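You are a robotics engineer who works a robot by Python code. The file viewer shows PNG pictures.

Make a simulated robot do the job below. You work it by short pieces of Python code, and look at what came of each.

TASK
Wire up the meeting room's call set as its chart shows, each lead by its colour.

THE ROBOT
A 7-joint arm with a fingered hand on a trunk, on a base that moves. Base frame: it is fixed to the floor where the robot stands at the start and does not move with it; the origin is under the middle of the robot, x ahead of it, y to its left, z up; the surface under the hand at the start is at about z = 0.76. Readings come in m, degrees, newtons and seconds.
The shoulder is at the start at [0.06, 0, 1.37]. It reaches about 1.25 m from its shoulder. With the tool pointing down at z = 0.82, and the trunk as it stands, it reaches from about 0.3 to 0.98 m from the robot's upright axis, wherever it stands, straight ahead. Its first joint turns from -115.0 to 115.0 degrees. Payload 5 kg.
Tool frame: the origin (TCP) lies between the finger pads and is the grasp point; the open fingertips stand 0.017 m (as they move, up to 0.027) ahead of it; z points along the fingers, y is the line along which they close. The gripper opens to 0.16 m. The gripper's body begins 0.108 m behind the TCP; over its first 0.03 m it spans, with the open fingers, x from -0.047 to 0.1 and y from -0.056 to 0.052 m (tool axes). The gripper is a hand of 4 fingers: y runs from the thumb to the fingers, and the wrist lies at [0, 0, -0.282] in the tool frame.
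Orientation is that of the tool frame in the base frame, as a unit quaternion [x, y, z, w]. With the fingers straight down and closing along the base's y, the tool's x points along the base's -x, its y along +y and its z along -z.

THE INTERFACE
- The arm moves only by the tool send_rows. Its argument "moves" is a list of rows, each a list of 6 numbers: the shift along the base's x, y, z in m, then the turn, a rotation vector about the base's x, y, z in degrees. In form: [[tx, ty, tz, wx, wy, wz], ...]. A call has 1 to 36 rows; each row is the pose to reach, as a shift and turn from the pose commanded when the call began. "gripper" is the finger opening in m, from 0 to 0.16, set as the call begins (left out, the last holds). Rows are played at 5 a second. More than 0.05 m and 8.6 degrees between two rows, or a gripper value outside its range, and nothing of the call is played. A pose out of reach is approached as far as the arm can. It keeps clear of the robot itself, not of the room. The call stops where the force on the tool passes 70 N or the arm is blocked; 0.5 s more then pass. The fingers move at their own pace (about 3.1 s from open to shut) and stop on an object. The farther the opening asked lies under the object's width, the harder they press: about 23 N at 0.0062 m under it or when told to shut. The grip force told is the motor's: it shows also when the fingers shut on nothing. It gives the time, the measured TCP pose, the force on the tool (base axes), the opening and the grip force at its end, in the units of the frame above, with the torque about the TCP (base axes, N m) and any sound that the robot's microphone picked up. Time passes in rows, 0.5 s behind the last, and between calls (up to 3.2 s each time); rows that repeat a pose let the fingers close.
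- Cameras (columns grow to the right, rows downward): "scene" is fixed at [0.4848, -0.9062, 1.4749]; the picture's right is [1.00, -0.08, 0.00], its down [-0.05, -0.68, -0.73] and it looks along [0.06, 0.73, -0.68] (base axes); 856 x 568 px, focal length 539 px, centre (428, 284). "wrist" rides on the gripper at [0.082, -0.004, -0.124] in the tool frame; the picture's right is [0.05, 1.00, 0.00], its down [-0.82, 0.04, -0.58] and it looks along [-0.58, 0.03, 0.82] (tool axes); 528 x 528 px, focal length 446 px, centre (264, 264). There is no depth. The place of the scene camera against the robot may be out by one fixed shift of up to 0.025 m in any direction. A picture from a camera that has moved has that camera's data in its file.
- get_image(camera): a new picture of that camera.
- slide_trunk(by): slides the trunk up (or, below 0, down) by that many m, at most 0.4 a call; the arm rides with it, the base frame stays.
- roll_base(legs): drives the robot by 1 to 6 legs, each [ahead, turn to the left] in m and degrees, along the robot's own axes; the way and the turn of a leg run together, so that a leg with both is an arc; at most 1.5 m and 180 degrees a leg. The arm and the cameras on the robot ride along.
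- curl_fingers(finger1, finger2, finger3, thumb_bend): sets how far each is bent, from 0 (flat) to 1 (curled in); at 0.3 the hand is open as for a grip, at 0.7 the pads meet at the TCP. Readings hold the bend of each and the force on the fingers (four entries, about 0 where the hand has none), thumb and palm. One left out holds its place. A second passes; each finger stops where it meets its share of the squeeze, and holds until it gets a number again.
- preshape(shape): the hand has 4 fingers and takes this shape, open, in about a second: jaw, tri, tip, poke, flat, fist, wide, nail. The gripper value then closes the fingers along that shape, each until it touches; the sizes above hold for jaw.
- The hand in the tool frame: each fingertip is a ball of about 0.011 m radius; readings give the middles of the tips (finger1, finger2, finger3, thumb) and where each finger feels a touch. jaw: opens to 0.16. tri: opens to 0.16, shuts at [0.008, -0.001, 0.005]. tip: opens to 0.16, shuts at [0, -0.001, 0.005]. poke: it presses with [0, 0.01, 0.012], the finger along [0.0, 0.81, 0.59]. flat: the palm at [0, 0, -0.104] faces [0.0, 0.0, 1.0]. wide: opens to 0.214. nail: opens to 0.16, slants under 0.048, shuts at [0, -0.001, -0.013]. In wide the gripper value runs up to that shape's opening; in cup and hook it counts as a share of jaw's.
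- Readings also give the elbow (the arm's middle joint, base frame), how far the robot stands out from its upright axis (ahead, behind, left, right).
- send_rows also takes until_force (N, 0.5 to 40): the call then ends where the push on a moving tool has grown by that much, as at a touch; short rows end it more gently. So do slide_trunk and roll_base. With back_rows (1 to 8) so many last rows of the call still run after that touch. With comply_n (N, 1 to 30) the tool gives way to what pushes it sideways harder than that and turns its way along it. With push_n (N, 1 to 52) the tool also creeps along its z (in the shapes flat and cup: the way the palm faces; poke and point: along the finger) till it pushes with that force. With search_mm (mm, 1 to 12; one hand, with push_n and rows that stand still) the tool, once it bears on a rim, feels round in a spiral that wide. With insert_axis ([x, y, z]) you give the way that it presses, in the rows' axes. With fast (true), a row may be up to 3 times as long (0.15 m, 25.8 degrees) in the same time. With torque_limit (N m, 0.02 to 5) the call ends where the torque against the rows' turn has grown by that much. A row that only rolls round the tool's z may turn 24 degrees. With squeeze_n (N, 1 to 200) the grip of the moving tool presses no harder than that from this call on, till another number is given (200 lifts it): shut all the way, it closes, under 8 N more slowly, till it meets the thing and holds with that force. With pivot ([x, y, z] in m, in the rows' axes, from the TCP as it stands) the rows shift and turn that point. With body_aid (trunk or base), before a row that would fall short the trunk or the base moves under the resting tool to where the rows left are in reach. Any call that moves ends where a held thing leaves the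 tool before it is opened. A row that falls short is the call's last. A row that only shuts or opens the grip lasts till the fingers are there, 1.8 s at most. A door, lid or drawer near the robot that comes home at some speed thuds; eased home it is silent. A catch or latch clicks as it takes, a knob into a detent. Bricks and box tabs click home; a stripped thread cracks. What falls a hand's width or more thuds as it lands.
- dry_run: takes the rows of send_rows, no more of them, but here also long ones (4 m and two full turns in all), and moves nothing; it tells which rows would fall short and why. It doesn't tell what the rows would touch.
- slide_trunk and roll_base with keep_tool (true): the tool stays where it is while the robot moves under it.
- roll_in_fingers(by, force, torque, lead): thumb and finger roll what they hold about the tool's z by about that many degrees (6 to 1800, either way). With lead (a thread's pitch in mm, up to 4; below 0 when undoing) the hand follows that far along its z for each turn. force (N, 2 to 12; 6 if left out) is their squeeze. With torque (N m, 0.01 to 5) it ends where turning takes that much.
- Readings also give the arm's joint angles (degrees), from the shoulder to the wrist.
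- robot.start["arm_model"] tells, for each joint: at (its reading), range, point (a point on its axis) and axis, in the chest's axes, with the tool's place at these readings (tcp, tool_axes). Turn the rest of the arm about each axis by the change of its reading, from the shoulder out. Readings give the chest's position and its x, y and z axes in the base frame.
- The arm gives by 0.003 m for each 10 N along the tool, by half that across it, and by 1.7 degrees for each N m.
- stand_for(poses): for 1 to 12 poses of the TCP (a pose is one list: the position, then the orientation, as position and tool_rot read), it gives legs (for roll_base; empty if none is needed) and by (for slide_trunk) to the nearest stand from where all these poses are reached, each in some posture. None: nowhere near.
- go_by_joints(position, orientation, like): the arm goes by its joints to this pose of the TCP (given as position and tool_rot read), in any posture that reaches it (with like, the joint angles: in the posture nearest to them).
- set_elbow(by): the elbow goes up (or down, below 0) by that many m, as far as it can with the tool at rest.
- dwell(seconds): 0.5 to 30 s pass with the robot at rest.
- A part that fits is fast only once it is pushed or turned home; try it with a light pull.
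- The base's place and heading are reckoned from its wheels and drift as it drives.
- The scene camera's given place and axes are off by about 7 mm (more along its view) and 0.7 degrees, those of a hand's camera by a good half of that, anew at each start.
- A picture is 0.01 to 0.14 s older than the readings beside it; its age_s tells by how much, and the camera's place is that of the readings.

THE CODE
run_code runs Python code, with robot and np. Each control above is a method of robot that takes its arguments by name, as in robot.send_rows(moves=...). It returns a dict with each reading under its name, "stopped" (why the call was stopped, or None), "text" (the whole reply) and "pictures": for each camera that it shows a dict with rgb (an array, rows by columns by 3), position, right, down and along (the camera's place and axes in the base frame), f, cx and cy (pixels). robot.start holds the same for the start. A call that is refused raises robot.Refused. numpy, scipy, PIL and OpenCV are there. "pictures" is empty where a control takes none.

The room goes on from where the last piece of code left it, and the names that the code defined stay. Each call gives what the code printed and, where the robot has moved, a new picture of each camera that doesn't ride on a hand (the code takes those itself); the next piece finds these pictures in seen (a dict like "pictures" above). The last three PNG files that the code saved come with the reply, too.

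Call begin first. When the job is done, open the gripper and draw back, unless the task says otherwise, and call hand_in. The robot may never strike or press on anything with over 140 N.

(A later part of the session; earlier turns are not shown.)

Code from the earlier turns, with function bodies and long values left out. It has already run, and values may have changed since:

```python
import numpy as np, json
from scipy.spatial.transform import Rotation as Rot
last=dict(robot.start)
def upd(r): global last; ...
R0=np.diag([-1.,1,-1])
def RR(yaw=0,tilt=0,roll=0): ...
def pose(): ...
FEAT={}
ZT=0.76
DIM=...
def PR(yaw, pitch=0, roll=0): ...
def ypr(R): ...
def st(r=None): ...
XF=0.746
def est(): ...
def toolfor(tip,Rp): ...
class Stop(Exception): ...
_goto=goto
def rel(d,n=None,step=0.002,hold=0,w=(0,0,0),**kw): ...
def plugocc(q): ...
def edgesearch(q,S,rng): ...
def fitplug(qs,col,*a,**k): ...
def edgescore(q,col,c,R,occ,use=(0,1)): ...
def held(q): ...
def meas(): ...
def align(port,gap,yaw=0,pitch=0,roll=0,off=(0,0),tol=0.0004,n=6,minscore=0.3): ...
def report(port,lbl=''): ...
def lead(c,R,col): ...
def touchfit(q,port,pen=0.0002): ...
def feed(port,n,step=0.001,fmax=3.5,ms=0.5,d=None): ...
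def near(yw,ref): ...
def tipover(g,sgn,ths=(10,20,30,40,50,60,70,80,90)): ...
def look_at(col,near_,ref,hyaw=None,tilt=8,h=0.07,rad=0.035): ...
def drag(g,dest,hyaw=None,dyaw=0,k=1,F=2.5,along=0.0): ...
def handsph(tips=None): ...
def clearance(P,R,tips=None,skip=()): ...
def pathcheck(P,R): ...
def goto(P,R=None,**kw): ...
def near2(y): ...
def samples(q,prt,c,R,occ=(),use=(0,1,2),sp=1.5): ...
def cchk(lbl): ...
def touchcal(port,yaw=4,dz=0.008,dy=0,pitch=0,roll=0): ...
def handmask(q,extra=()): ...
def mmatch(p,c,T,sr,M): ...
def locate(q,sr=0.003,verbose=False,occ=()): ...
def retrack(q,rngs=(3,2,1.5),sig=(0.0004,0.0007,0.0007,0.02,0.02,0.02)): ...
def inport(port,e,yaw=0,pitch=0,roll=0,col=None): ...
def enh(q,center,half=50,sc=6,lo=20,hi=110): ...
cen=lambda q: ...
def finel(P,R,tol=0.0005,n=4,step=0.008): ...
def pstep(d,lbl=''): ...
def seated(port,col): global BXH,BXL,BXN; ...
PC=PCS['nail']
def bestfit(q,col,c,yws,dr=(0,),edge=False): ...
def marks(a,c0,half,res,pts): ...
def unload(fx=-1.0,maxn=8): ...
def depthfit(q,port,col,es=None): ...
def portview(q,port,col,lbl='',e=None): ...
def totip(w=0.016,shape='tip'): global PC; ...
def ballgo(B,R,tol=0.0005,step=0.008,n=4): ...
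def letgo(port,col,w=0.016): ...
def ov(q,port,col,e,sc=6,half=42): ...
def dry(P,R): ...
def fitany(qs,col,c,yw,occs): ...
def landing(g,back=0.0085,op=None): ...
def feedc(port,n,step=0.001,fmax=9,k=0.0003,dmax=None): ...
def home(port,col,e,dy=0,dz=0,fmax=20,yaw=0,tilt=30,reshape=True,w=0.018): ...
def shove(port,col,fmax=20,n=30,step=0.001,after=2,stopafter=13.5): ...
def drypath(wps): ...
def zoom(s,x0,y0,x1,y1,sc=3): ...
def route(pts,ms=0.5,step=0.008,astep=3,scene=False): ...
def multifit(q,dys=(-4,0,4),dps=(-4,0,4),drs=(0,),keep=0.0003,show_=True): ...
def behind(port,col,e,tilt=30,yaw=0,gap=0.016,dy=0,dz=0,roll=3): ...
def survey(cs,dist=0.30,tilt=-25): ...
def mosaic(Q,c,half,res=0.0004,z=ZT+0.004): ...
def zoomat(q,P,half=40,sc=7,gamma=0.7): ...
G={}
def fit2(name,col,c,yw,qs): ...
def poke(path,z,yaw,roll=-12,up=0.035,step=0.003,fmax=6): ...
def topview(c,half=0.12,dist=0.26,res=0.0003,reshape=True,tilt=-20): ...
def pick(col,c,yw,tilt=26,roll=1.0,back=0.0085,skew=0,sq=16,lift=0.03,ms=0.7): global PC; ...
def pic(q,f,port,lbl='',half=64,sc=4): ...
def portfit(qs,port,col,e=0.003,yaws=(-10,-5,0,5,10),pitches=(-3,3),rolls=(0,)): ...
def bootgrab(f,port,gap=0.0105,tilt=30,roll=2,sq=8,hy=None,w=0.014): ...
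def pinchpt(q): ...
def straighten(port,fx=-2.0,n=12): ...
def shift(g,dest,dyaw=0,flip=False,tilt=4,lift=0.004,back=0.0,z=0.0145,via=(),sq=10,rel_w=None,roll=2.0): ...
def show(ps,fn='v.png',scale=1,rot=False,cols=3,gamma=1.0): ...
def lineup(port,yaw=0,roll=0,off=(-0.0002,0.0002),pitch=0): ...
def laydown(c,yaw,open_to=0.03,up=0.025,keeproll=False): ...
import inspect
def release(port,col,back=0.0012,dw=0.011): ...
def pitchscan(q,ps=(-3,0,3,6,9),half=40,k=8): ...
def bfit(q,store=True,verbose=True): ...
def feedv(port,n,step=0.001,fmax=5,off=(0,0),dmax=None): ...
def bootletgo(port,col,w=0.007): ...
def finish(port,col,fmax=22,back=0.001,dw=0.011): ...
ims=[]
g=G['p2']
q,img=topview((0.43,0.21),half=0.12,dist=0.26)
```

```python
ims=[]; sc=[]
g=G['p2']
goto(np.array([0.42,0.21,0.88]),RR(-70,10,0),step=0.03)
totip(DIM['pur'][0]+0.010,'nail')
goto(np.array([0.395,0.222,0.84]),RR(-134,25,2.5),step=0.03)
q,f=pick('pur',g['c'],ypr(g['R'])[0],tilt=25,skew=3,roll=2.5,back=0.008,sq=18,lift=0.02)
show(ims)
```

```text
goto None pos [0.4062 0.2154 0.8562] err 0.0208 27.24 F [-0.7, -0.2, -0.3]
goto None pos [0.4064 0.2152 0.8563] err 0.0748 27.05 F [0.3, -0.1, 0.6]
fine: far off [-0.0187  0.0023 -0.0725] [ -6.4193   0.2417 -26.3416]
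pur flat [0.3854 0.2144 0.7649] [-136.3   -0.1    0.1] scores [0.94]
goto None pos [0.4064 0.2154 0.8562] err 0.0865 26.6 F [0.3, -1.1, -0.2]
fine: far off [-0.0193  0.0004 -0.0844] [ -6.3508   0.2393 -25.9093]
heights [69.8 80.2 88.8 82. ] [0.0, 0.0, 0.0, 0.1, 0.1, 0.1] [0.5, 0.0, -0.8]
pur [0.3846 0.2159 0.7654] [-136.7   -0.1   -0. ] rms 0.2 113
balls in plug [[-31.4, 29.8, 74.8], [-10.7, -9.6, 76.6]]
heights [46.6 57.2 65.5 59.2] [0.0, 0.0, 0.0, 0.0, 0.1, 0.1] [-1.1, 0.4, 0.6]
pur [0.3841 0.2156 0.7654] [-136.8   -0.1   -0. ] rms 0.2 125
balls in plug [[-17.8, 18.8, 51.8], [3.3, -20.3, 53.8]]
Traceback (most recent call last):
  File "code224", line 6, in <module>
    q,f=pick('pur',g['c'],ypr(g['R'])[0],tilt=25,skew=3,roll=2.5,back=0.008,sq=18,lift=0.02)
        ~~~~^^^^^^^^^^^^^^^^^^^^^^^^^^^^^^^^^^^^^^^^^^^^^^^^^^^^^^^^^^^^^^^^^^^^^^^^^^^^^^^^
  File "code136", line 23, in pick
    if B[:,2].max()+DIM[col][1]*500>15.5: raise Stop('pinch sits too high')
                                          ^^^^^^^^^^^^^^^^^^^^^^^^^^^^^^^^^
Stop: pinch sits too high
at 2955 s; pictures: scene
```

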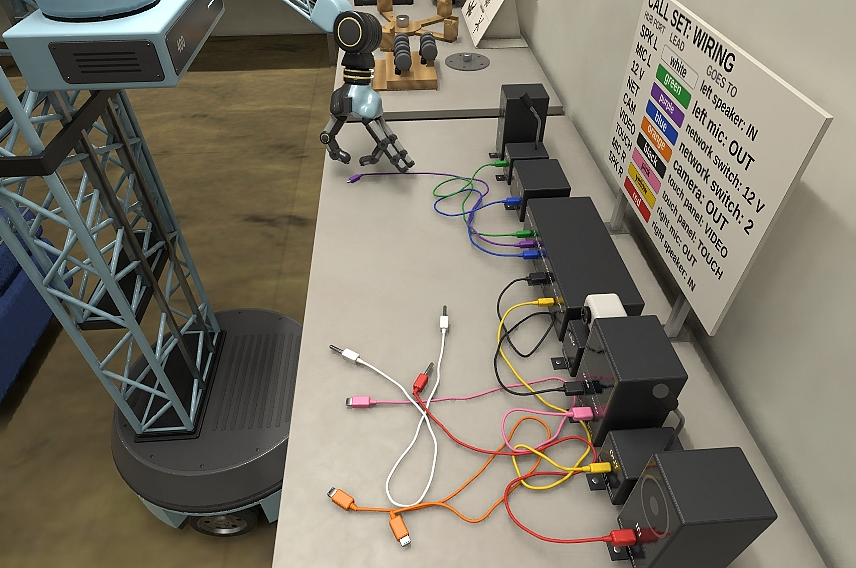

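```python
print(last['joint angles'], last['elbow'], last["joints allow a turn about the tool's z of"])
print([j['range'] for j in robot.start['arm_model']['joints']] if 'joints' in robot.start['arm_model'] else robot.start['arm_model'])
rel([0,0,0.05],step=0.02,hold=1)
print(pose()[0], last['joint angles'])
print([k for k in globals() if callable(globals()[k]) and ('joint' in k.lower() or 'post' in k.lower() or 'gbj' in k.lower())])
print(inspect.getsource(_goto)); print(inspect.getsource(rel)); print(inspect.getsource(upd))
```

```text
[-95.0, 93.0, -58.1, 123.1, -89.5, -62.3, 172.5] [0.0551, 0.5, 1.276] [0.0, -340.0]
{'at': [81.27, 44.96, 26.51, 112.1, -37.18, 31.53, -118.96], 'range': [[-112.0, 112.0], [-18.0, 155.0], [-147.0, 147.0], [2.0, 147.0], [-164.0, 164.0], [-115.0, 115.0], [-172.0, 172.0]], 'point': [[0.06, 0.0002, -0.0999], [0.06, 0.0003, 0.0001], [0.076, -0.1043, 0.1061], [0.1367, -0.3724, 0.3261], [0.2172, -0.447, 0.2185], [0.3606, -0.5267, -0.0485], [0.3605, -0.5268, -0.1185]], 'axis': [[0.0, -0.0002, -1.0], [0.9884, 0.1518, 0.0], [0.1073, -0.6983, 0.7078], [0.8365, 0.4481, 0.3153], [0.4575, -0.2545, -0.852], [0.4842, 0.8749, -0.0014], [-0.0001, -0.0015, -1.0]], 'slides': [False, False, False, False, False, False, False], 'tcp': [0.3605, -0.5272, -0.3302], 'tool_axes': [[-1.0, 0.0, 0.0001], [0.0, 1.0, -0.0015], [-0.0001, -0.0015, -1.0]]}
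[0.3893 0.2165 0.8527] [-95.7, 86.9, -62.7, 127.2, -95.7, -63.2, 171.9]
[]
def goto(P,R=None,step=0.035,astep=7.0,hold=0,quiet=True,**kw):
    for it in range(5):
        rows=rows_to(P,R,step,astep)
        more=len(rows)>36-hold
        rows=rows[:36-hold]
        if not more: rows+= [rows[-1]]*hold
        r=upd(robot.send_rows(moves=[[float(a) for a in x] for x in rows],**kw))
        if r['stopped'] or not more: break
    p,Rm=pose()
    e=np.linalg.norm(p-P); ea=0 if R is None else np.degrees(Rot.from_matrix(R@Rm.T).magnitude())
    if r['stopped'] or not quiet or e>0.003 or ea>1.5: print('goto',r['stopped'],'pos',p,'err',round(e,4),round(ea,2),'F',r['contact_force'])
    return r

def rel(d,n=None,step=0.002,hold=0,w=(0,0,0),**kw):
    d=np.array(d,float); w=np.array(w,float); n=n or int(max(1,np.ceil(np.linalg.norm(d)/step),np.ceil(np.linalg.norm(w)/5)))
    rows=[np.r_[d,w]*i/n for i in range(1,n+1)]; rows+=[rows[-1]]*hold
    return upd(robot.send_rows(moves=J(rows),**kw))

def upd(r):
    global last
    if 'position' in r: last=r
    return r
at 2956 s; pictures: scene
```

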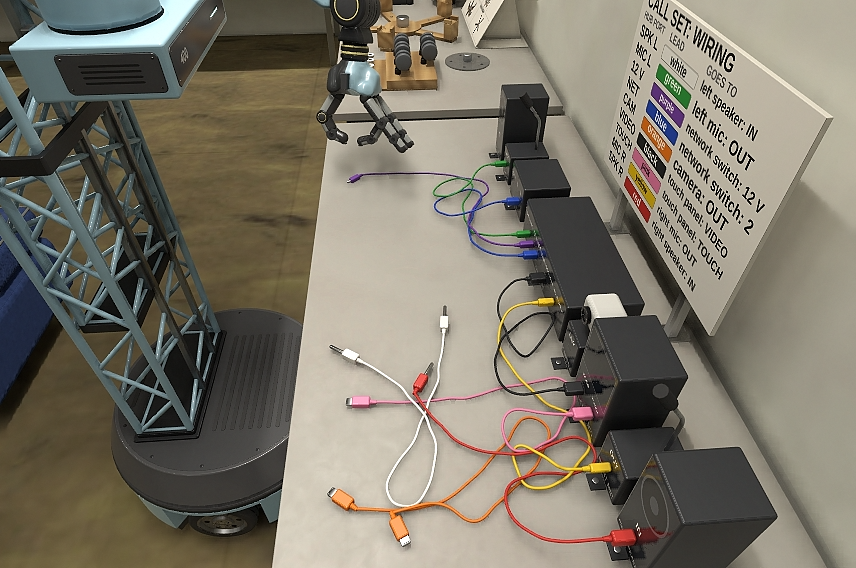

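```python
goto(np.array([0.42,0.20,0.93]),RR(-90,15,0),step=0.025)
r=upd(robot.set_elbow(by=0.2)); print(r['stopped'], last['joint angles'], last['elbow'])
g=G['p2']; R=RR(-134,25,2.5); P=np.r_[g['c'][:2],ZT+0.0133]+PR(-137)@[-0.008,0,0]-R@PC
drypath([(P+[0,0,0.06],R),(P,R)])
```

```text
None [-78.6, 55.7, -46.9, 132.6, -117.3, -29.8, 162.4] [0.1761, 0.4144, 1.5649]
would fall short: row 1, 2 (row 1: joint 7 at its end (1 is at the shoulder); short by 0.064 m and 25.0 degrees; another posture of the arm reaches the last pose; with body_aid the robot looks for a place from which the rows are in reach)
fingertips at the last pose, as now bent (base frame): [[0.497, 0.156, 0.768], [0.404, 0.207, 0.775], [0.459, 0.118, 0.793], [0.373, 0.238, 0.775]]
at 2960 s; pictures: scene
```

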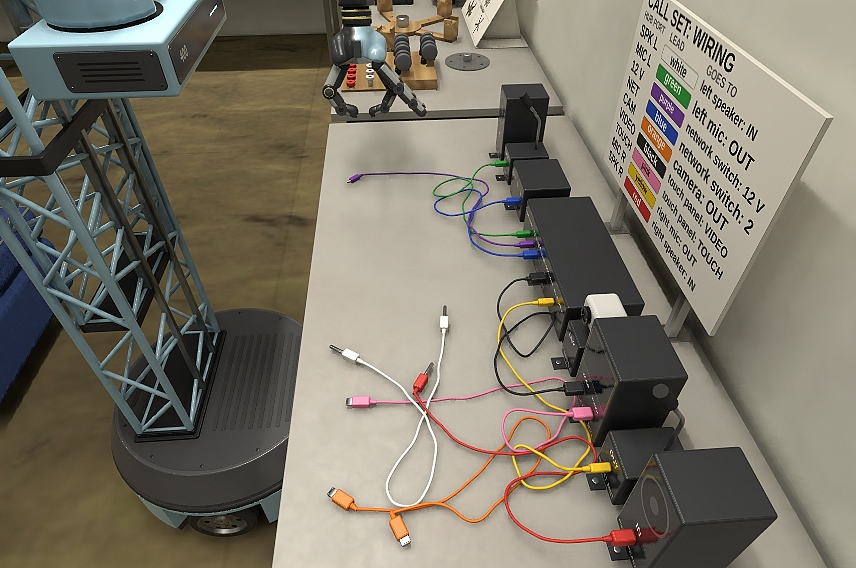

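```python
def byjoints(P,R,like):
    r=upd(robot.go_by_joints(position=[float(a) for a in P],orientation=[float(a) for a in Rot.from_matrix(R).as_quat()],like=[float(a) for a in like]))
    print(r['stopped'],pose()[0],last['joint angles'],last['elbow']); return r
goto(np.array([0.45,0.18,1.0]),step=0.03)
byjoints([0.45,0.18,1.0],RR(-110,22,2.5),[-25,50,5,125,-10,20,70])
drypath([(P+[0,0,0.06],R),(P,R),(np.array([0.55,0.1,0.83]),RR(-60,25,2.5)),(np.array([0.70,0.116,0.80]),RR(4,25,2.5))])
```

```text
None [0.4493 0.1795 0.9996] [-40.6, 36.0, -7.3, 127.4, -18.5, 34.7, 71.6] [0.3143, 0.2104, 1.6907]
every row is in reach
fingertips at the last pose, as now bent (base frame): [[0.659, 0.237, 0.805], [0.694, 0.137, 0.812], [0.713, 0.24, 0.83], [0.696, 0.093, 0.812]]
at 2965 s; pictures: scene
```

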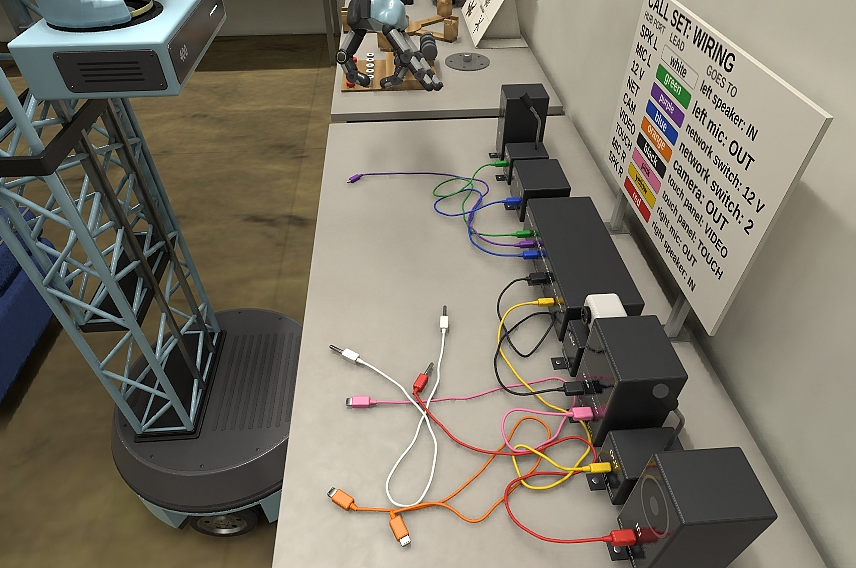

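```python
ims=[]; sc=[]
def goto(P,R=None,**kw):
    pathcheck(P,R); r=_goto(P,R,**kw)
    if r['stopped'] and 'until_force' not in kw: st(r); raise Stop(r['stopped'])
    if not r['stopped']:
        p,Rm=pose()
        if np.linalg.norm(p-np.array(P))>0.012 or (R is not None and np.degrees(Rot.from_matrix(R@Rm.T).magnitude())>4): print(last['joint angles']); raise Stop('fell short')
    return r
goto(np.array([0.395,0.222,0.84]),RR(-134,25,2.5),step=0.03)
q,f=pick('pur',g['c'],ypr(g['R'])[0],tilt=25,skew=3,roll=2.5,back=0.008,sq=18,lift=0.02)
show(ims)
```

```text
goto None pos [0.3892 0.2182 0.7809] err 0.003 0.3 F [0.0, 0.2, -0.4]
pur flat [0.385  0.2148 0.7652] [-136.2    0.1    0.1] scores [0.93]
heights [10.8 15.1 32.2 14.3] [2.6, 0.1, 0.0, 0.0, 3.1, 0.1] [0.4, 0.0, 5.1]
pur [0.3834 0.2141 0.7657] [-136.5    0.2    0.1] rms 0.23 107
balls in plug [[-9.6, 21.8, 9.3], [-8.4, -22.7, 8.6]]
shut [5.0, 14.0, 0.0, 0.1, 13.8, 0.0] 0.0073
inhand tip [0.3679 0.1997 0.784 ] ypr [-136.4    2.3    0.1] rel hand [ -2.9 -22.6  -3.4] balls in plug [[-9.5, 14.6, 8.7], [-8.8, -14.9, 10.2]] rms 0.25 46
at 2982 s; pictures: scene, v.png
```

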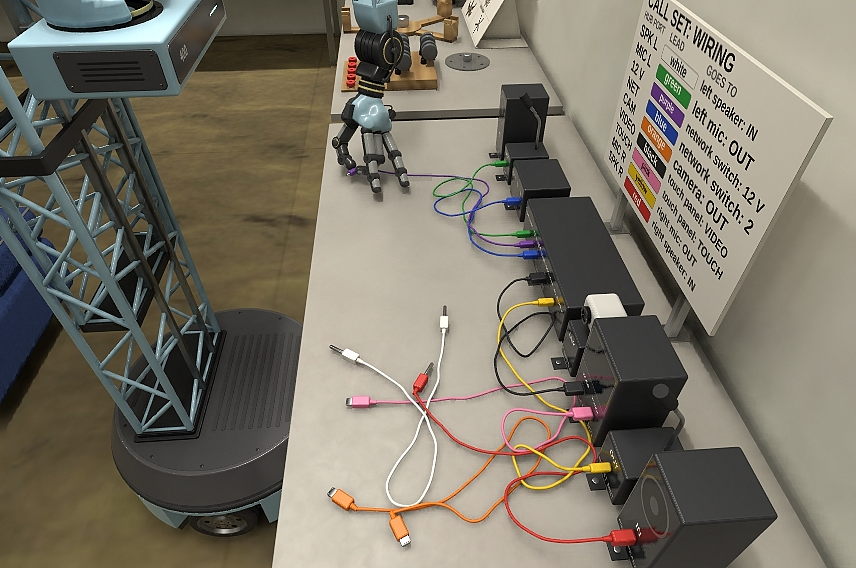

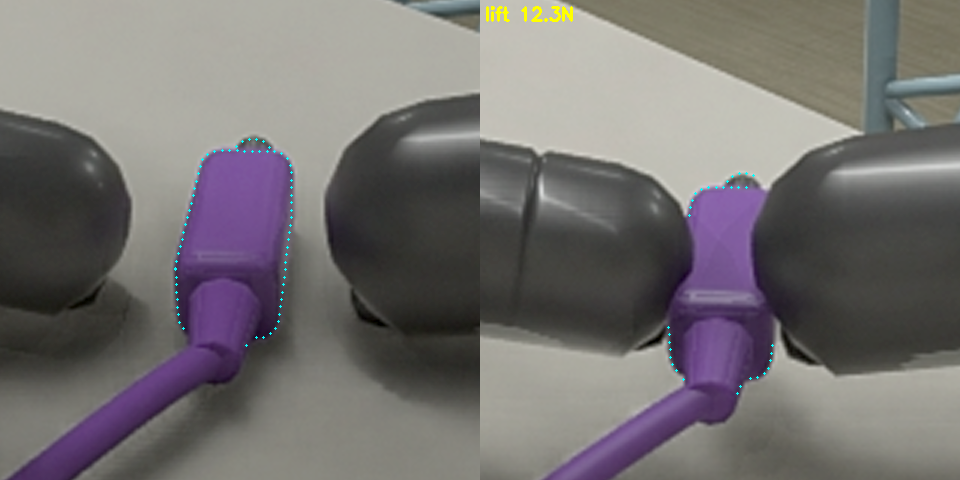

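```python
ims=[]; sc=[]
route([((0.40,0.13,0.80),-115),((0.47,0.08,0.815),-80),((0.55,0.075,0.825),-45),((0.63,0.095,0.828),-18),((0.69,0.112,0.82),0),((0.722,0.116,0.806),2)],scene=True,ms=0.45)
show(ims,cols=4); show([s['rgb'][100:300,320:580] for s in sc],fn='s.png',scale=2.4,cols=3)
```

```text
-115 0.84 [0.2, -0.4, -0.7] 12.2 [-0.0006, 0.0042, -0.013] [0.0004, -0.0067, -0.0113]
-80 0.86 [-0.8, -0.6, 0.5] 12.0 [0.0, 0.0044, -0.0118] [-0.0001, -0.0065, -0.0121]
-45 0.74 [-0.1, -0.3, 0.2] 12.1 [0.0001, 0.0053, -0.0122] [0.0, -0.0073, -0.0124]
-18 0.55 [0.0, -0.2, 0.2] 12.1 [-0.0004, 0.0048, -0.0117] [-0.0005, -0.0069, -0.0115]
inhand tip [0.6299 0.095  0.8282] ypr [-18.2   2.9  -0.1] rel hand [ -2.7 -19.7  -3.3] balls in plug [[-8.7, 14.6, 9.7], [-7.9, -14.9, 11.1]] rms 0.15 52
-18 re 0.53 [0.0, -0.2, 0.2] 12.1 [-0.0004, 0.0048, -0.0117] [-0.0005, -0.0069, -0.0115]
0 0.72 [-0.4, -1.6, 0.1] 12.0 [0.0006, 0.0054, -0.0121] [-0.0003, -0.0069, -0.0117]
inhand tip [0.6895 0.1115 0.8203] ypr [-0.1 -3.1 -0. ] rel hand [ -2.4 -22.6  -3.1] balls in plug [[-9.3, 14.6, 8.9], [-8.8, -14.9, 10.4]] rms 0.21 46
0 re 0.84 [-0.4, -1.6, 0.1] 12.0 [0.0006, 0.0054, -0.0121] [-0.0003, -0.0069, -0.0117]
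Traceback (most recent call last):
  File "code116", line 5, in route
    tip,yw=p[:2]; carry(tip,yw,*p[2:],hold=2,step=step,astep=astep); s=cchk(str(yw))
                  ~~~~~^^^^^^^^^^^^^^^^^^^^^^^^^^^^^^^^^^^^^^^^^^^^
  File "code37", line 5, in carry
    P,R=toolfor(tip,PR(yaw,pitch,roll)); return goto(P,R,step=step,astep=astep,**kw)
                                                ~~~~^^^^^^^^^^^^^^^^^^^^^^^^^^^^^^^^
  File "code228", line 3, in goto
    pathcheck(P,R); r=_goto(P,R,**kw)
    ~~~~~~~~~^^^^^
  File "code67", line 34, in pathcheck
    if c[0]<min(MARGIN['m'],c0-0.0012): raise Stop('path too near: %s at %.2f'%(c,s))
                                        ^^^^^^^^^^^^^^^^^^^^^^^^^^^^^^^^^^^^^^^^^^^^^
Stop: path too near: (0.0023, 'f3', 'plug_LM') at 1.00
at 2996 s; pictures: scene
```

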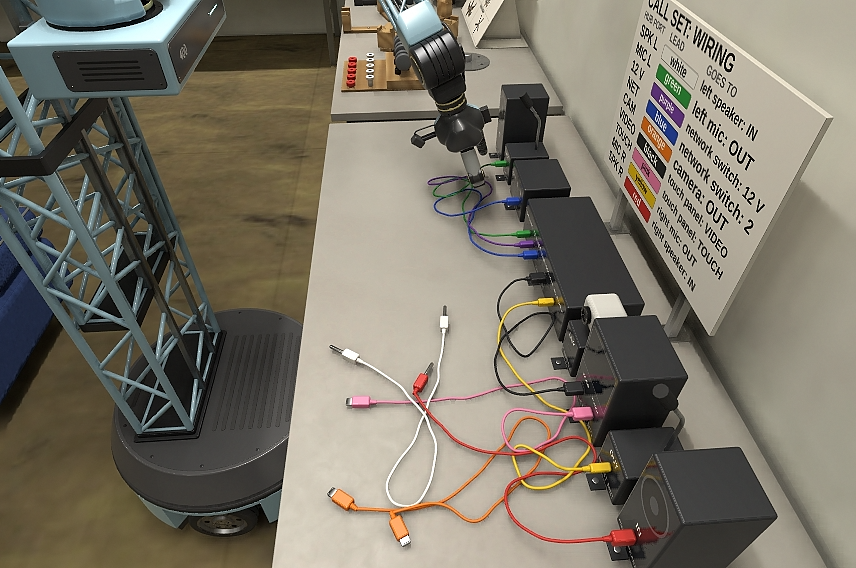

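```python
print(last['fingertips'], last['bend'], ypr(pose()[1]@R0.T)); X=FEAT['S12']['X']
multifit(est(),dys=(-2,0,2),dps=(-3,0,3),keep=0.0003)
for e in (-0.024,-0.01,0,0.004):
  for roll in (0,4,8):
    P,R=toolfor([XF+e,X[1],X[2]],PR(2,0,roll)); S,N=handsph(); print(e,roll,clearance(P,R),clearance(P,R,skip=('f3',)),clearance(P,R,skip=('f3','f1')),(np.array(last['fingertips'])[[0,2]]@R.T+P).round(3).tolist())
show(ims,cols=4)
```

```text
[[0.0306, 0.1258, -0.0158], [0.0003, 0.0138, -0.0123], [-0.0303, 0.0982, 0.0043], [-0.0001, -0.0156, -0.015]] [0.0, 0.74, 0.22, 0.87] [ 1.2229 19.6079  2.3477]
   0.858 0.2 [0.6669 0.1115 0.8215] [-0.3 -3.  -0. ]
   0.856 0.21 [0.6669 0.1115 0.8214] [-0.3 -2.9 -0.5]
   0.855 0.2 [0.6669 0.1115 0.8215] [-0.1 -3.1  0.1]
   0.855 0.2 [0.6668 0.1115 0.8215] [ 0.  -3.5  0.5]
tip [0.6895 0.1114 0.8203] rel hand [ -2.6 -22.5  -3.1] balls [[-9.3, 14.6, 8.9], [-8.7, -14.9, 10.4]]
-0.024 0 (-0.001, 'f3', 'plug_LM') (0.0195, 'th', 'boot_S2') (0.0195, 'th', 'boot_S2') [[0.652, 0.239, 0.804], [0.718, 0.216, 0.808]]
-0.024 4 (0.0021, 'f3', 'plug_LM') (0.0175, 'th', 'boot_S2') (0.0175, 'th', 'boot_S2') [[0.652, 0.239, 0.813], [0.718, 0.216, 0.815]]
-0.024 8 (0.0072, 'f3', 'plug_LM') (0.0153, 'th', 'boot_S2') (0.0153, 'th', 'boot_S2') [[0.652, 0.237, 0.822], [0.718, 0.214, 0.822]]
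-0.01 0 (-0.001, 'f3', 'plug_LM') (0.0135, 'th', 'plug_S2') (0.0135, 'th', 'plug_S2') [[0.666, 0.239, 0.804], [0.732, 0.216, 0.808]]
-0.01 4 (0.0021, 'f3', 'plug_LM') (0.011, 'th', 'boot_S2') (0.011, 'th', 'boot_S2') [[0.666, 0.239, 0.813], [0.732, 0.216, 0.815]]
-0.01 8 (0.0031, 'f3', 'LM') (0.0077, 'th', 'boot_S2') (0.0077, 'th', 'boot_S2') [[0.666, 0.237, 0.822], [0.732, 0.214, 0.822]]
0 0 (-0.0069, 'f3', 'LM') (0.0098, 'th', 'plug_S2') (0.0098, 'th', 'plug_S2') [[0.676, 0.239, 0.804], [0.742, 0.216, 0.808]]
0 4 (-0.0069, 'f3', 'LM') (0.0067, 'th', 'plug_S2') (0.0067, 'th', 'plug_S2') [[0.676, 0.239, 0.813], [0.742, 0.216, 0.815]]
0 8 (-0.0069, 'f3', 'LM') (0.0034, 'th', 'plug_S2') (0.0034, 'th', 'plug_S2') [[0.676, 0.237, 0.822], [0.742, 0.214, 0.822]]
0.004 0 (-0.0109, 'f3', 'LM') (0.0091, 'th', 'plug_S2') (0.0091, 'th', 'plug_S2') [[0.68, 0.239, 0.804], [0.746, 0.216, 0.808]]
0.004 4 (-0.0109, 'f3', 'LM') (0.0056, 'th', 'plug_S2') (0.0056, 'th', 'plug_S2') [[0.68, 0.239, 0.813], [0.746, 0.216, 0.815]]
0.004 8 (-0.0109, 'f3', 'LM') (0.0022, 'th', 'plug_S2') (0.0022, 'th', 'plug_S2') [[0.68, 0.237, 0.822], [0.746, 0.214, 0.822]]
at 2996 s; pictures: v.png
```

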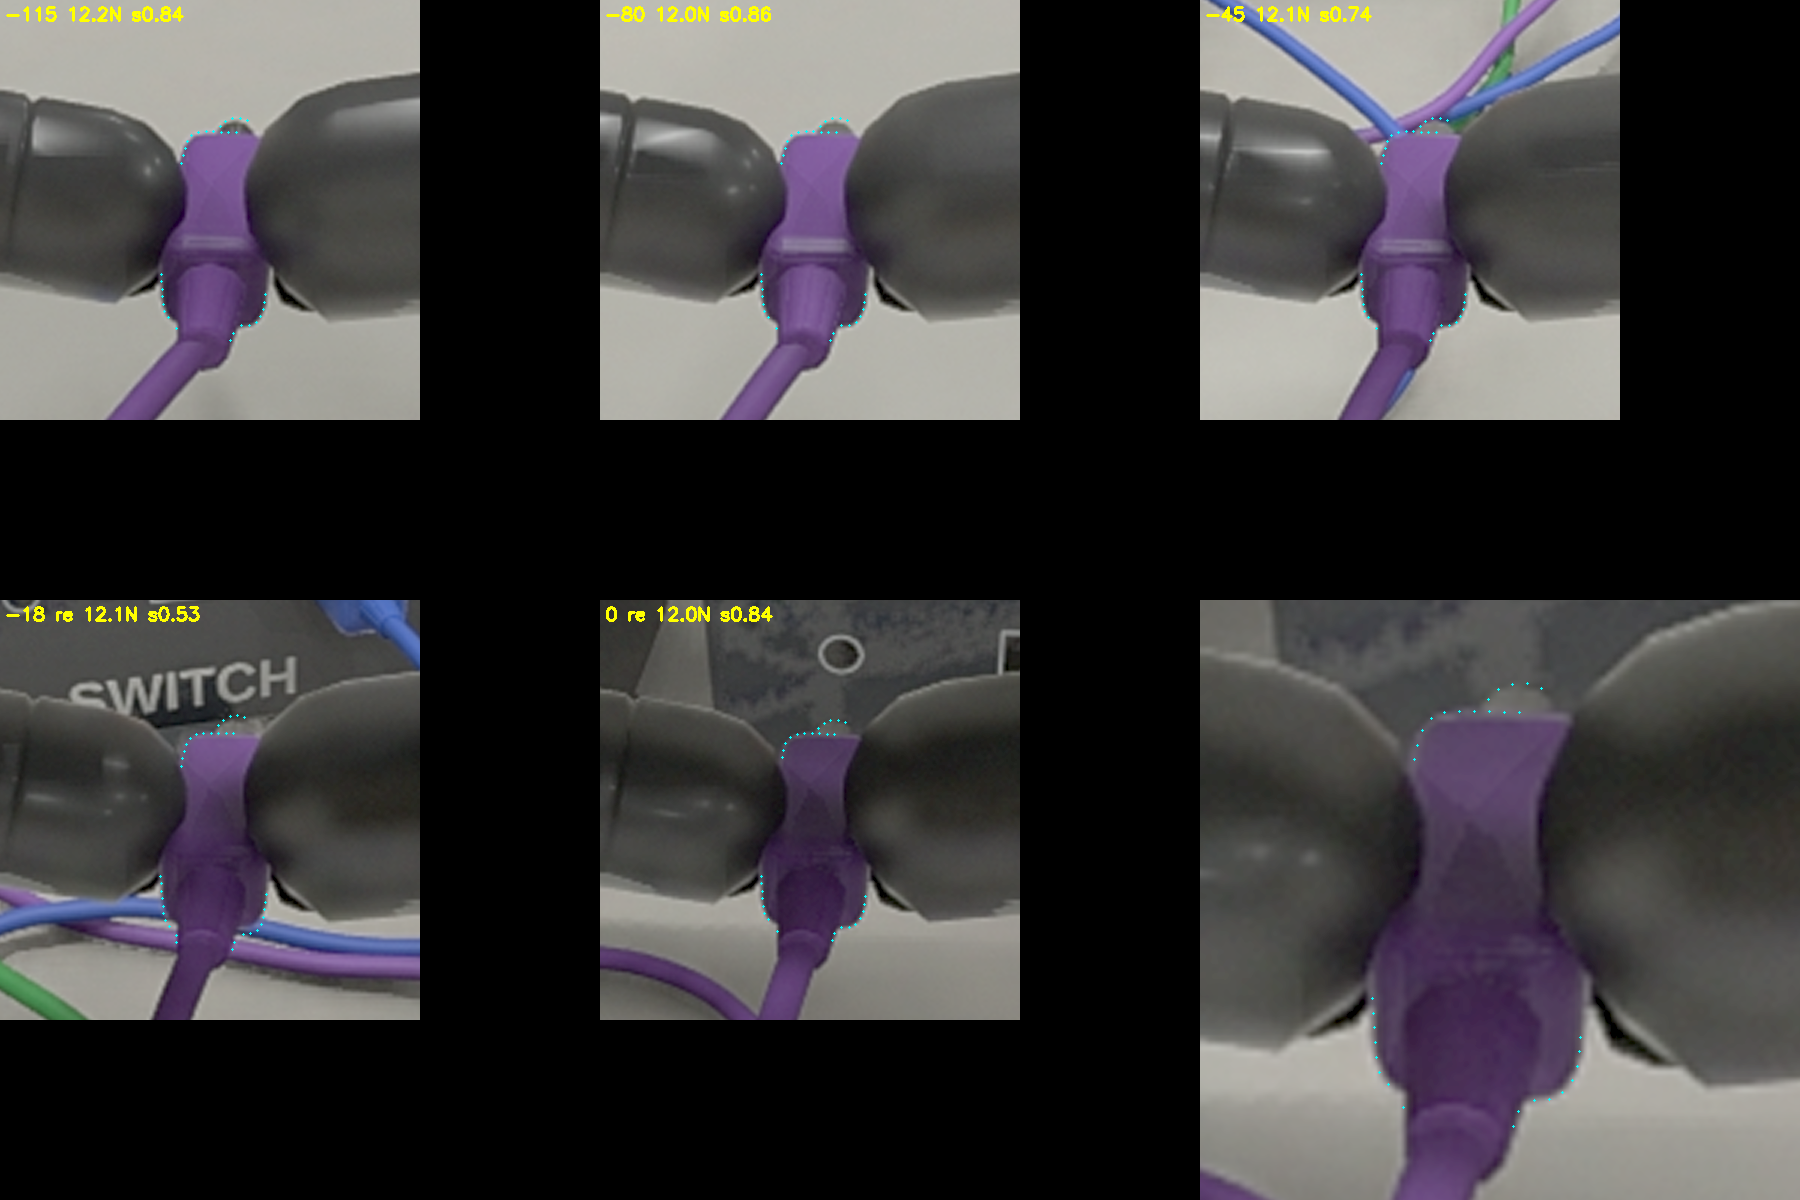

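```python
ims=[]
for i in range(3):
    upd(robot.curl_fingers(finger1=0,finger3=0)); print(last['bend'],last['finger forces'])
    if max(last['bend'][0],last['bend'][2])<0.03: break
route([((0.722,0.116,0.806),2)])
multifit(est(),dys=(-2,0,2),dps=(-2,0,2),keep=0.0003,show_=False)
ok=touchcal('S12',yaw=4,dz=0.007)
multifit(est(),dys=(-2,0,2),dps=(-3,0,3),keep=0.0001,show_=False)
q,f=lineup('S12',yaw=1.5,off=(-0.0002,0.0003))
show(ims)
```

```text
[0.0, 0.74, 0.21, 0.87] [0.1, 12.1, 0.0, 0.0, 11.7, 0.0]
[0.0, 0.74, 0.17, 0.87] [0.0, 11.9, 0.0, 0.0, 11.6, 0.0]
[0.0, 0.74, 0.14, 0.87] [0.0, 12.0, 0.0, 0.0, 11.6, 0.0]
2 0.85 [0.0, -0.7, -0.4] 11.9 [-0.0008, 0.0055, -0.0129] [-0.0001, -0.0065, -0.0116]
   0.847 0.19 [0.6997 0.1168 0.8057] [ 2.3 -0.4 -0.3]
   0.847 0.2 [0.6997 0.1168 0.8057] [ 2.4 -0.3  0.1]
   0.845 0.2 [0.6997 0.1168 0.8056] [ 2.5 -0.2 -0. ]
   0.844 0.2 [0.6997 0.1168 0.8057] [ 2.4 -0.2 -0.2]
tip [0.7223 0.1177 0.8055] rel hand [ -2.6 -22.7  -3.5] balls [[-9.3, 14.6, 8.9], [-8.7, -14.9, 10.3]]
 align 1 [-0.5 -0.8 -0.1] [0.  0.1 0.3] score 0.82
 align 1 [ 0.2  0.9 -0.8] [0.  0.  0.4] score 0.81
touch at 1.9 [-2.63, 0.28, -0.53] [-0.03, -0.02, 0.12] [0.0, 12.2, 0.9, 0.1, 11.7, 0.0] score 0.68 f3x 0.7467247620322826
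   0.838 0.2 [0.7228 0.1134 0.8067] [ 3.5  0.6 -0.2]
   0.834 0.18 [0.7227 0.1134 0.8067] [ 3.6  0.5 -0.2]
   0.834 0.19 [0.7227 0.1134 0.8067] [ 3.4  0.6 -0.5]
   0.832 0.2 [0.7228 0.1134 0.8067] [ 3.4  0.7 -0.4]
tip [0.7454 0.1148 0.8069] rel hand [ -2.6 -22.1  -3.8] balls [[-9.0, 14.5, 9.4], [-8.4, -15.0, 10.6]]
 align 1 [-1.1 -0.4 -0.3] [-0.2  0.3 -0.3] score 0.84
   0.862 0.2 [0.7168 0.1153 0.8009] [ 2.2 -0.4  0.3]
   0.86 0.2 [0.7168 0.1152 0.8009] [ 2.  -0.2  0.1]
   0.859 0.2 [0.7168 0.1153 0.8009] [ 2.3 -0.3  0.4]
   0.856 0.23 [0.7168 0.1152 0.8009] [1.9 0.4 0. ]
tip [0.7394 0.1161 0.8007] rel hand [ -2.3 -22.8  -3.5] balls [[-9.1, 14.5, 9.1], [-8.7, -15.0, 10.4]]
 align 5 [-0.4  0.8 -0.4] [ 0.1 -0.1 -0.2] score 0.86
al depth -1.6 dy -1.0 dz 0.7 ypr [ 1.7 -0.1 -0.1] score 0.86 f3x 0.7472 F [-0.24, 0.19, 0.05] ff [0.0, 12.1, 0.2, 0.0, 11.5, 0.1]
at 3019 s; pictures: scene, v.png
```

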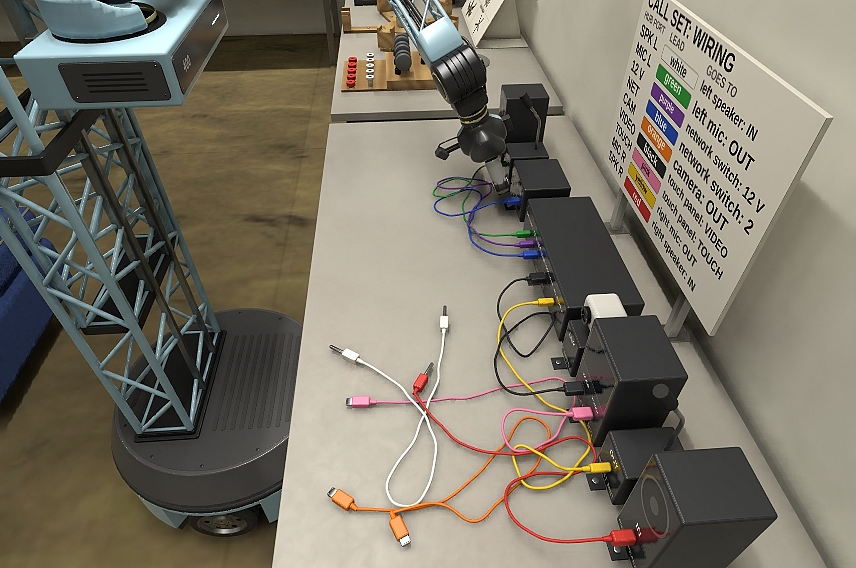

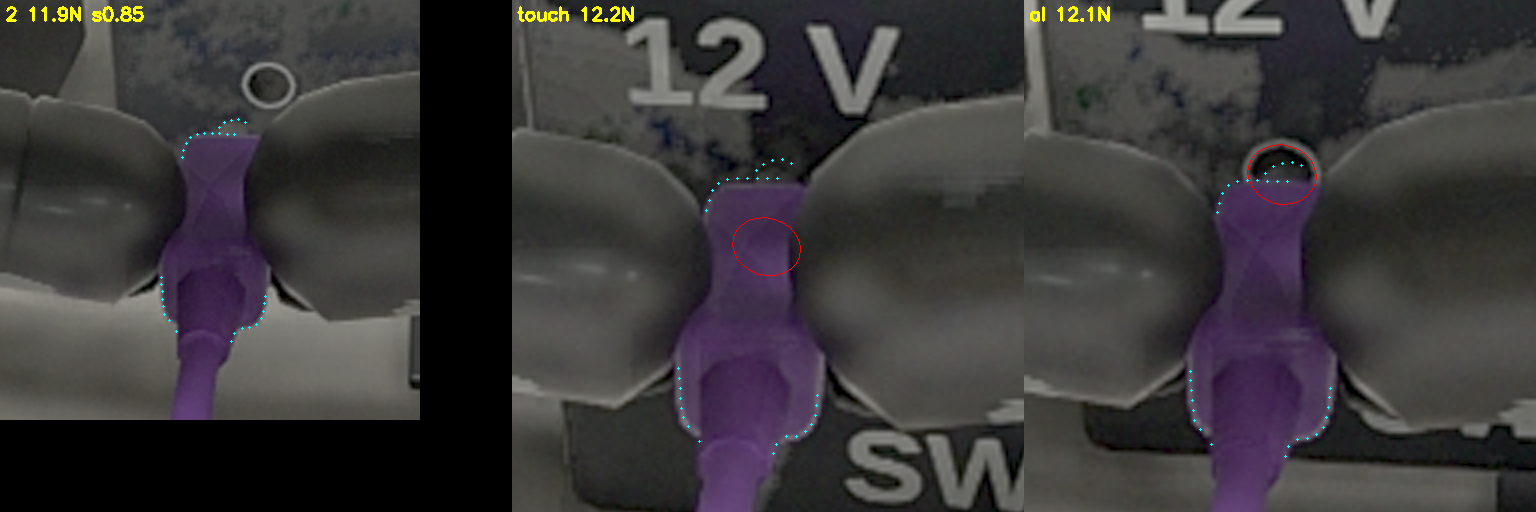

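```python
ims=[]
rel([-0.012,0,0.003],step=0.004,hold=2)
for i in range(8):
    upd(robot.curl_fingers(finger3=0)); print(last['bend'],last['finger forces'],last['fingertips'][2])
    if max(last['bend'][0],last['bend'][2])<0.02: break
multifit(est(),dys=(-2,0,2),dps=(-2,0,2),keep=0.0003,show_=False)
ok=touchcal('S12',yaw=4,dz=0.007); print(ok)
multifit(est(),dys=(-2,0,2),dps=(-3,0,3),keep=0.0001,show_=False)
q,f=lineup('S12',yaw=1.5,off=(-0.0002,0.0003))
show(ims)
```

```text
[0.0, 0.74, 0.04, 0.87] [0.1, 12.1, 0.0, 0.0, 11.5, 0.0] [-0.0291, 0.1212, -0.0113]
[0.0, 0.74, 0.01, 0.87] [0.0, 12.2, 0.0, 0.0, 11.5, 0.0] [-0.0296, 0.1254, -0.0152]
   0.838 0.19 [0.7093 0.1157 0.8032] [ 1.6 -0.4  0.4]
   0.836 0.21 [0.7093 0.1157 0.8032] [ 1.6 -0.4  0.2]
   0.836 0.22 [0.7093 0.1157 0.8031] [ 1.6 -0.4  0.2]
   0.835 0.21 [0.7093 0.1157 0.8032] [ 1.5 -0.3  0.1]
tip [0.7319 0.1163 0.803 ] rel hand [ -2.4 -23.1  -3. ] balls [[-9.2, 14.6, 8.9], [-8.7, -14.9, 10.5]]
 align 1 [0.3 1.1 0. ] [0.2 0.  0.2] score 0.81
 align 1 [-0.8 -1.  -0.8] [0.2 0.1 0.2] score 0.81
touch at 2.2 [-2.79, -0.18, -0.22] [0.01, 0.0, 0.01] [0.0, 12.2, 0.0, 0.0, 11.7, 0.0] score 0.78 f3x 0.7409125452793766
shift along ray mm [-2.  -0.3  1.1]
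True
   0.848 0.21 [0.7206 0.1151 0.8078] [ 3.4 -0.1 -1.3]
   0.846 0.2 [0.7206 0.1151 0.8079] [ 3.6 -0.6 -0.6]
   0.846 0.22 [0.7206 0.1151 0.8079] [ 3.7 -0.7 -0.2]
   0.845 0.21 [0.7206 0.1151 0.8079] [ 3.5 -0.7 -0.6]
tip [0.7432 0.1165 0.8078] rel hand [ -2.9 -23.3  -4.3] balls [[-7.3, 14.6, 8.0], [-6.7, -14.9, 9.0]]
 align 1 [-0.1  0.1 -0.1] [ 0. -0. -0.] score 0.91
   0.907 0.19 [0.7155 0.1149 0.8004] [ 1.7 -0.6  0.2]
   0.903 0.21 [0.7155 0.1149 0.8003] [ 1.7 -0.4  0.3]
   0.903 0.2 [0.7155 0.1149 0.8004] [ 1.6 -0.6  0.3]
   0.903 0.2 [0.7155 0.1149 0.8004] [ 1.8 -0.6  0.5]
tip [0.7382 0.1156 0.8001] rel hand [ -2.8 -23.9  -4. ] balls [[-7.4, 14.6, 7.8], [-6.9, -14.9, 8.9]]
 align 5 [-1.  -0.1 -0.2] [-0.2 -0.1  0.2] score 0.88
al depth -1.0 dy -0.1 dz 0.5 ypr [ 1.3 -0.1  0.2] score 0.90 f3x 0.7444 F [-0.19, 0.41, 0.0] ff [0.0, 12.1, 0.1, 0.0, 11.5, 0.1]
at 3041 s; pictures: scene, v.png
```

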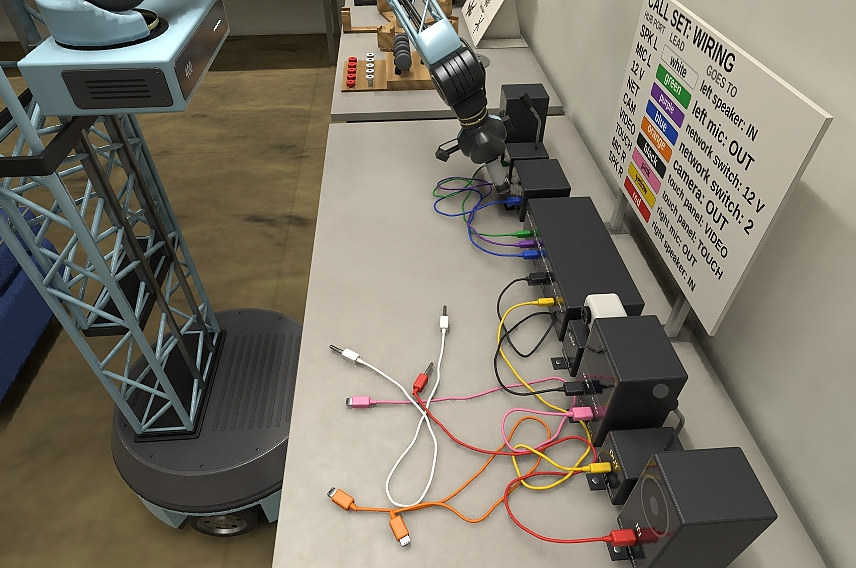

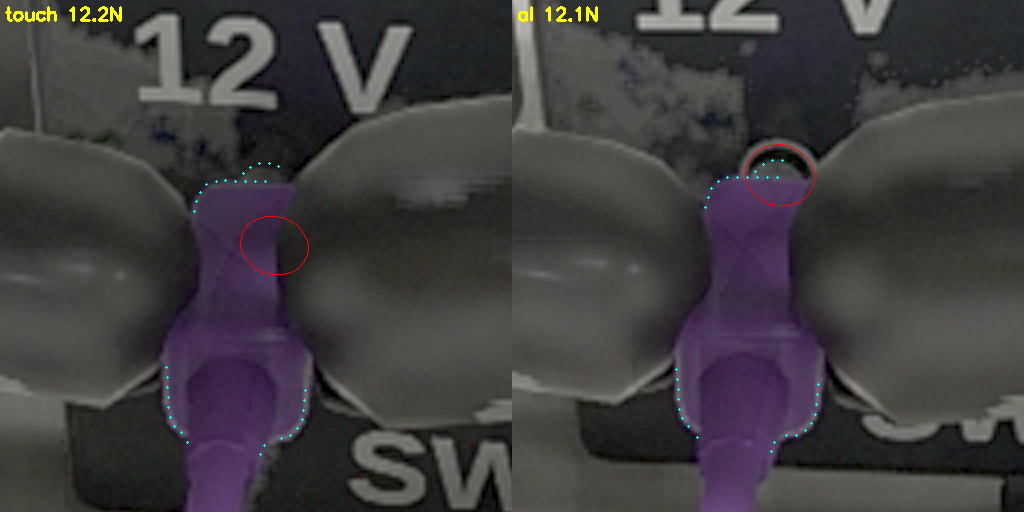

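```python
ims=[]
print(last['trunk travel left (down, up)'],last['chest position'],robot.start['chest position'])
q,f=feedv('S12',8,fmax=5,off=(-0.0003,0.0002))
f=portfit([q],'S12','pur',e=0.003,yaws=(-2,2,5),pitches=(-4,0,3))
show(ims)
```

```text
[-0.64, 0.35] [0.0002, 0.0007, 1.2836] [-0.0002, -0.0005, 1.3691]
depth -0.2 dy -0.9 dz 0.4 [-0.33, 0.35, -0.29] [12.1, 0.0, 0.0, 11.4] score 0.87  
depth 0.5 dy -0.8 dz 0.4 [-0.89, 0.01, 0.37] [12.2, 0.1, 0.1, 11.4] score 0.81  
depth 1.5 dy -0.1 dz 0.5 [-1.73, -1.6, 0.2] [12.0, 0.0, 0.0, 12.9] score 0.83  
depth 1.8 dy 0.1 dz 0.5 [-2.74, -2.36, 0.43] [12.0, 0.0, 0.0, 14.2] score 0.81  
depth 2.0 dy -0.2 dz 0.6 [-3.03, -1.61, 0.42] [11.9, 0.1, 0.0, 13.2] score 0.84  
depth 2.7 dy -0.0 dz 0.8 [-4.5, -2.41, 0.14] [12.0, 0.3, 0.1, 13.8] score 0.81  
depth 3.1 dy -0.4 dz 0.2 [-5.65, -1.59, 1.34] [12.5, 0.3, 0.1, 13.1] score 0.81  
portfit depth 3.2 ypr [1.3 1.1 1.1] boot end [-43.2  -1.2  -0.6] score 0.91
at 3047 s; pictures: scene, v.png
```

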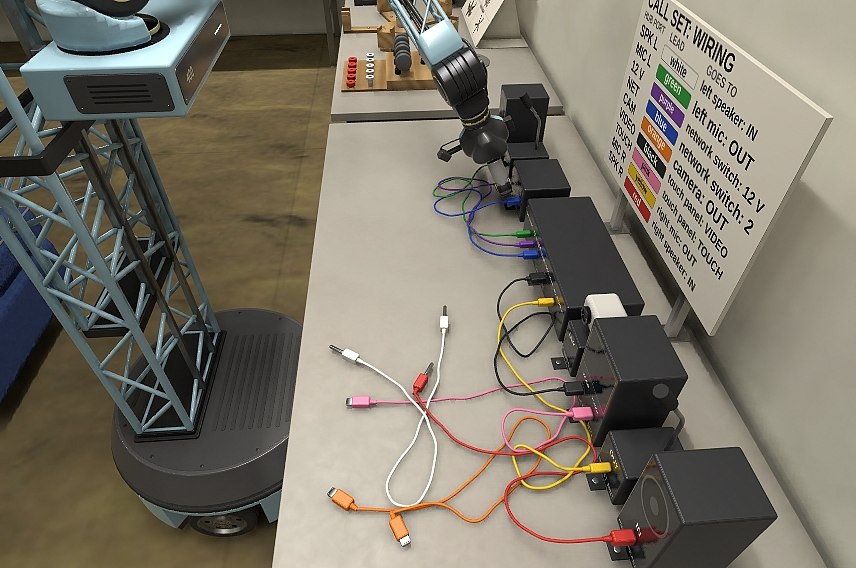

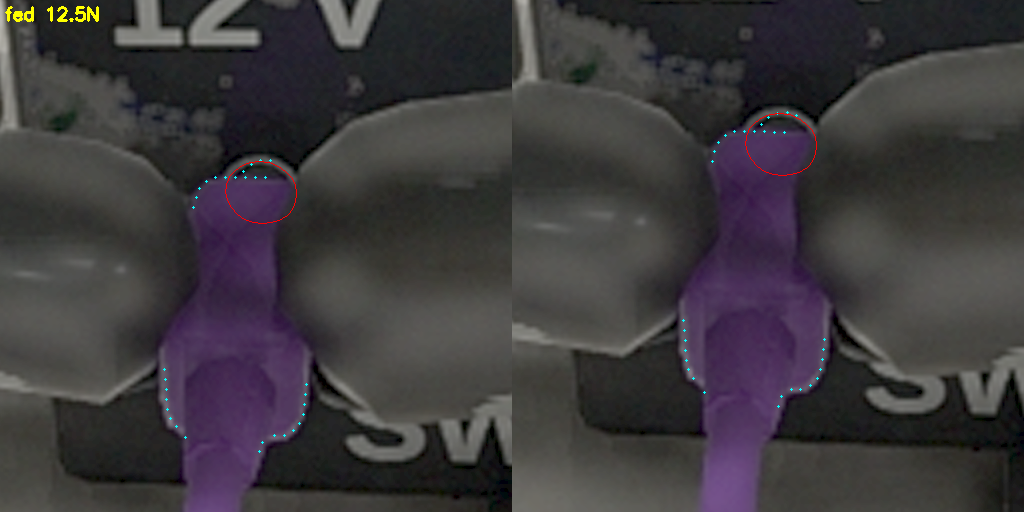

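```python
ims=[]
rel([0,-0.0005,0.0003],n=1,hold=2)
q,f=feedc('S12',1,fmax=7); ims.pop()
ok,f=finish('S12','pur',back=0.0012)
show(ims,cols=3,scale=0.8)
```

```text
depth 4.3 dy -0.5 dz 0.2 [-7.8, -0.46, 1.71] M [0.03, -0.11, 0.15] [11.7, 1.8, 0.0, 12.0] score 0.77  
opened [-2.26, 0.62, 0.28] [0.1, 0.0, 2.4, 0.0, 0.1, 0.0]
released depth 4.0 score 0.48
portfit depth 3.7 ypr [ 1.3  1.  -0.9] boot end [-42.7  -1.2  -0.7] score 0.96
above depth 4.0 score 0.59
balls [[0.6977, 0.1354, 0.7997], [0.6968, 0.0936, 0.799]] [0.4, -0.11, 0.14]
behind depth 5.0 score 0.53
closed [-1.3, 0.03, 0.0] [0.1, 0.8, 0.0, 0.0, 0.6, 0.0]
ball x 0.6974 dy -2.3 dz -0.8 [-2.88, -0.14, 0.21] [1.1, 0.0, 0.1, 1.0]  
ball x 0.6973 dy -1.4 dz 0.2 [-3.32, -0.12, -0.39] [1.1, 0.0, 0.1, 1.1]  
ball x 0.6977 dy -1.6 dz -0.4 [-6.21, -0.06, -0.01] [1.4, 0.0, 0.0, 1.4]  
ball x 0.6983 dy -1.0 dz -0.5 [-7.83, -0.34, -0.17] [1.7, 0.0, 0.0, 1.9]  
ball x 0.6991 dy -1.6 dz 0.2 [-8.17, -0.25, 0.05] [1.9, 0.0, 0.0, 2.0]  
ball x 0.6999 dy -0.9 dz 0.1 [-10.27, -0.11, 0.12] [2.1, 0.0, 0.0, 2.3]  
ball x 0.7000 dy -1.6 dz 0.1 [-10.83, -0.23, 0.13] [2.4, 0.0, 0.1, 2.5]  
ball x 0.7023 dy -0.9 dz 0.1 [-8.72, -0.13, -0.31] [2.2, 0.1, 0.0, 2.1] snap 
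ball x 0.7025 dy -1.0 dz -0.0 [-9.11, -0.27, -0.21] [2.2, 0.1, 0.0, 2.2]  
ball x 0.7042 dy -0.2 dz -0.2 [-9.04, 0.05, 0.03] [2.2, 0.0, 0.0, 2.3]  
ball x 0.7044 dy -0.3 dz -0.4 [-10.72, 0.25, 0.43] [2.7, 0.1, 0.0, 2.6]  
ball x 0.7046 dy -0.3 dz -0.0 [-11.93, 0.85, 0.46] [3.0, 0.1, 0.1, 2.6]  
ball x 0.7048 dy -0.8 dz -0.0 [-14.25, 1.73, 0.13] [4.2, 0.0, 0.0, 2.6]  
pushed depth 10.5 score 0.95
unloaded [0.2, 0.53, 0.09] [0.0, 0.9, 0.0, 0.0, 0.7, 0.0]
seat depth 9.0 score 0.67
True
at 3091 s; pictures: scene, v.png
```

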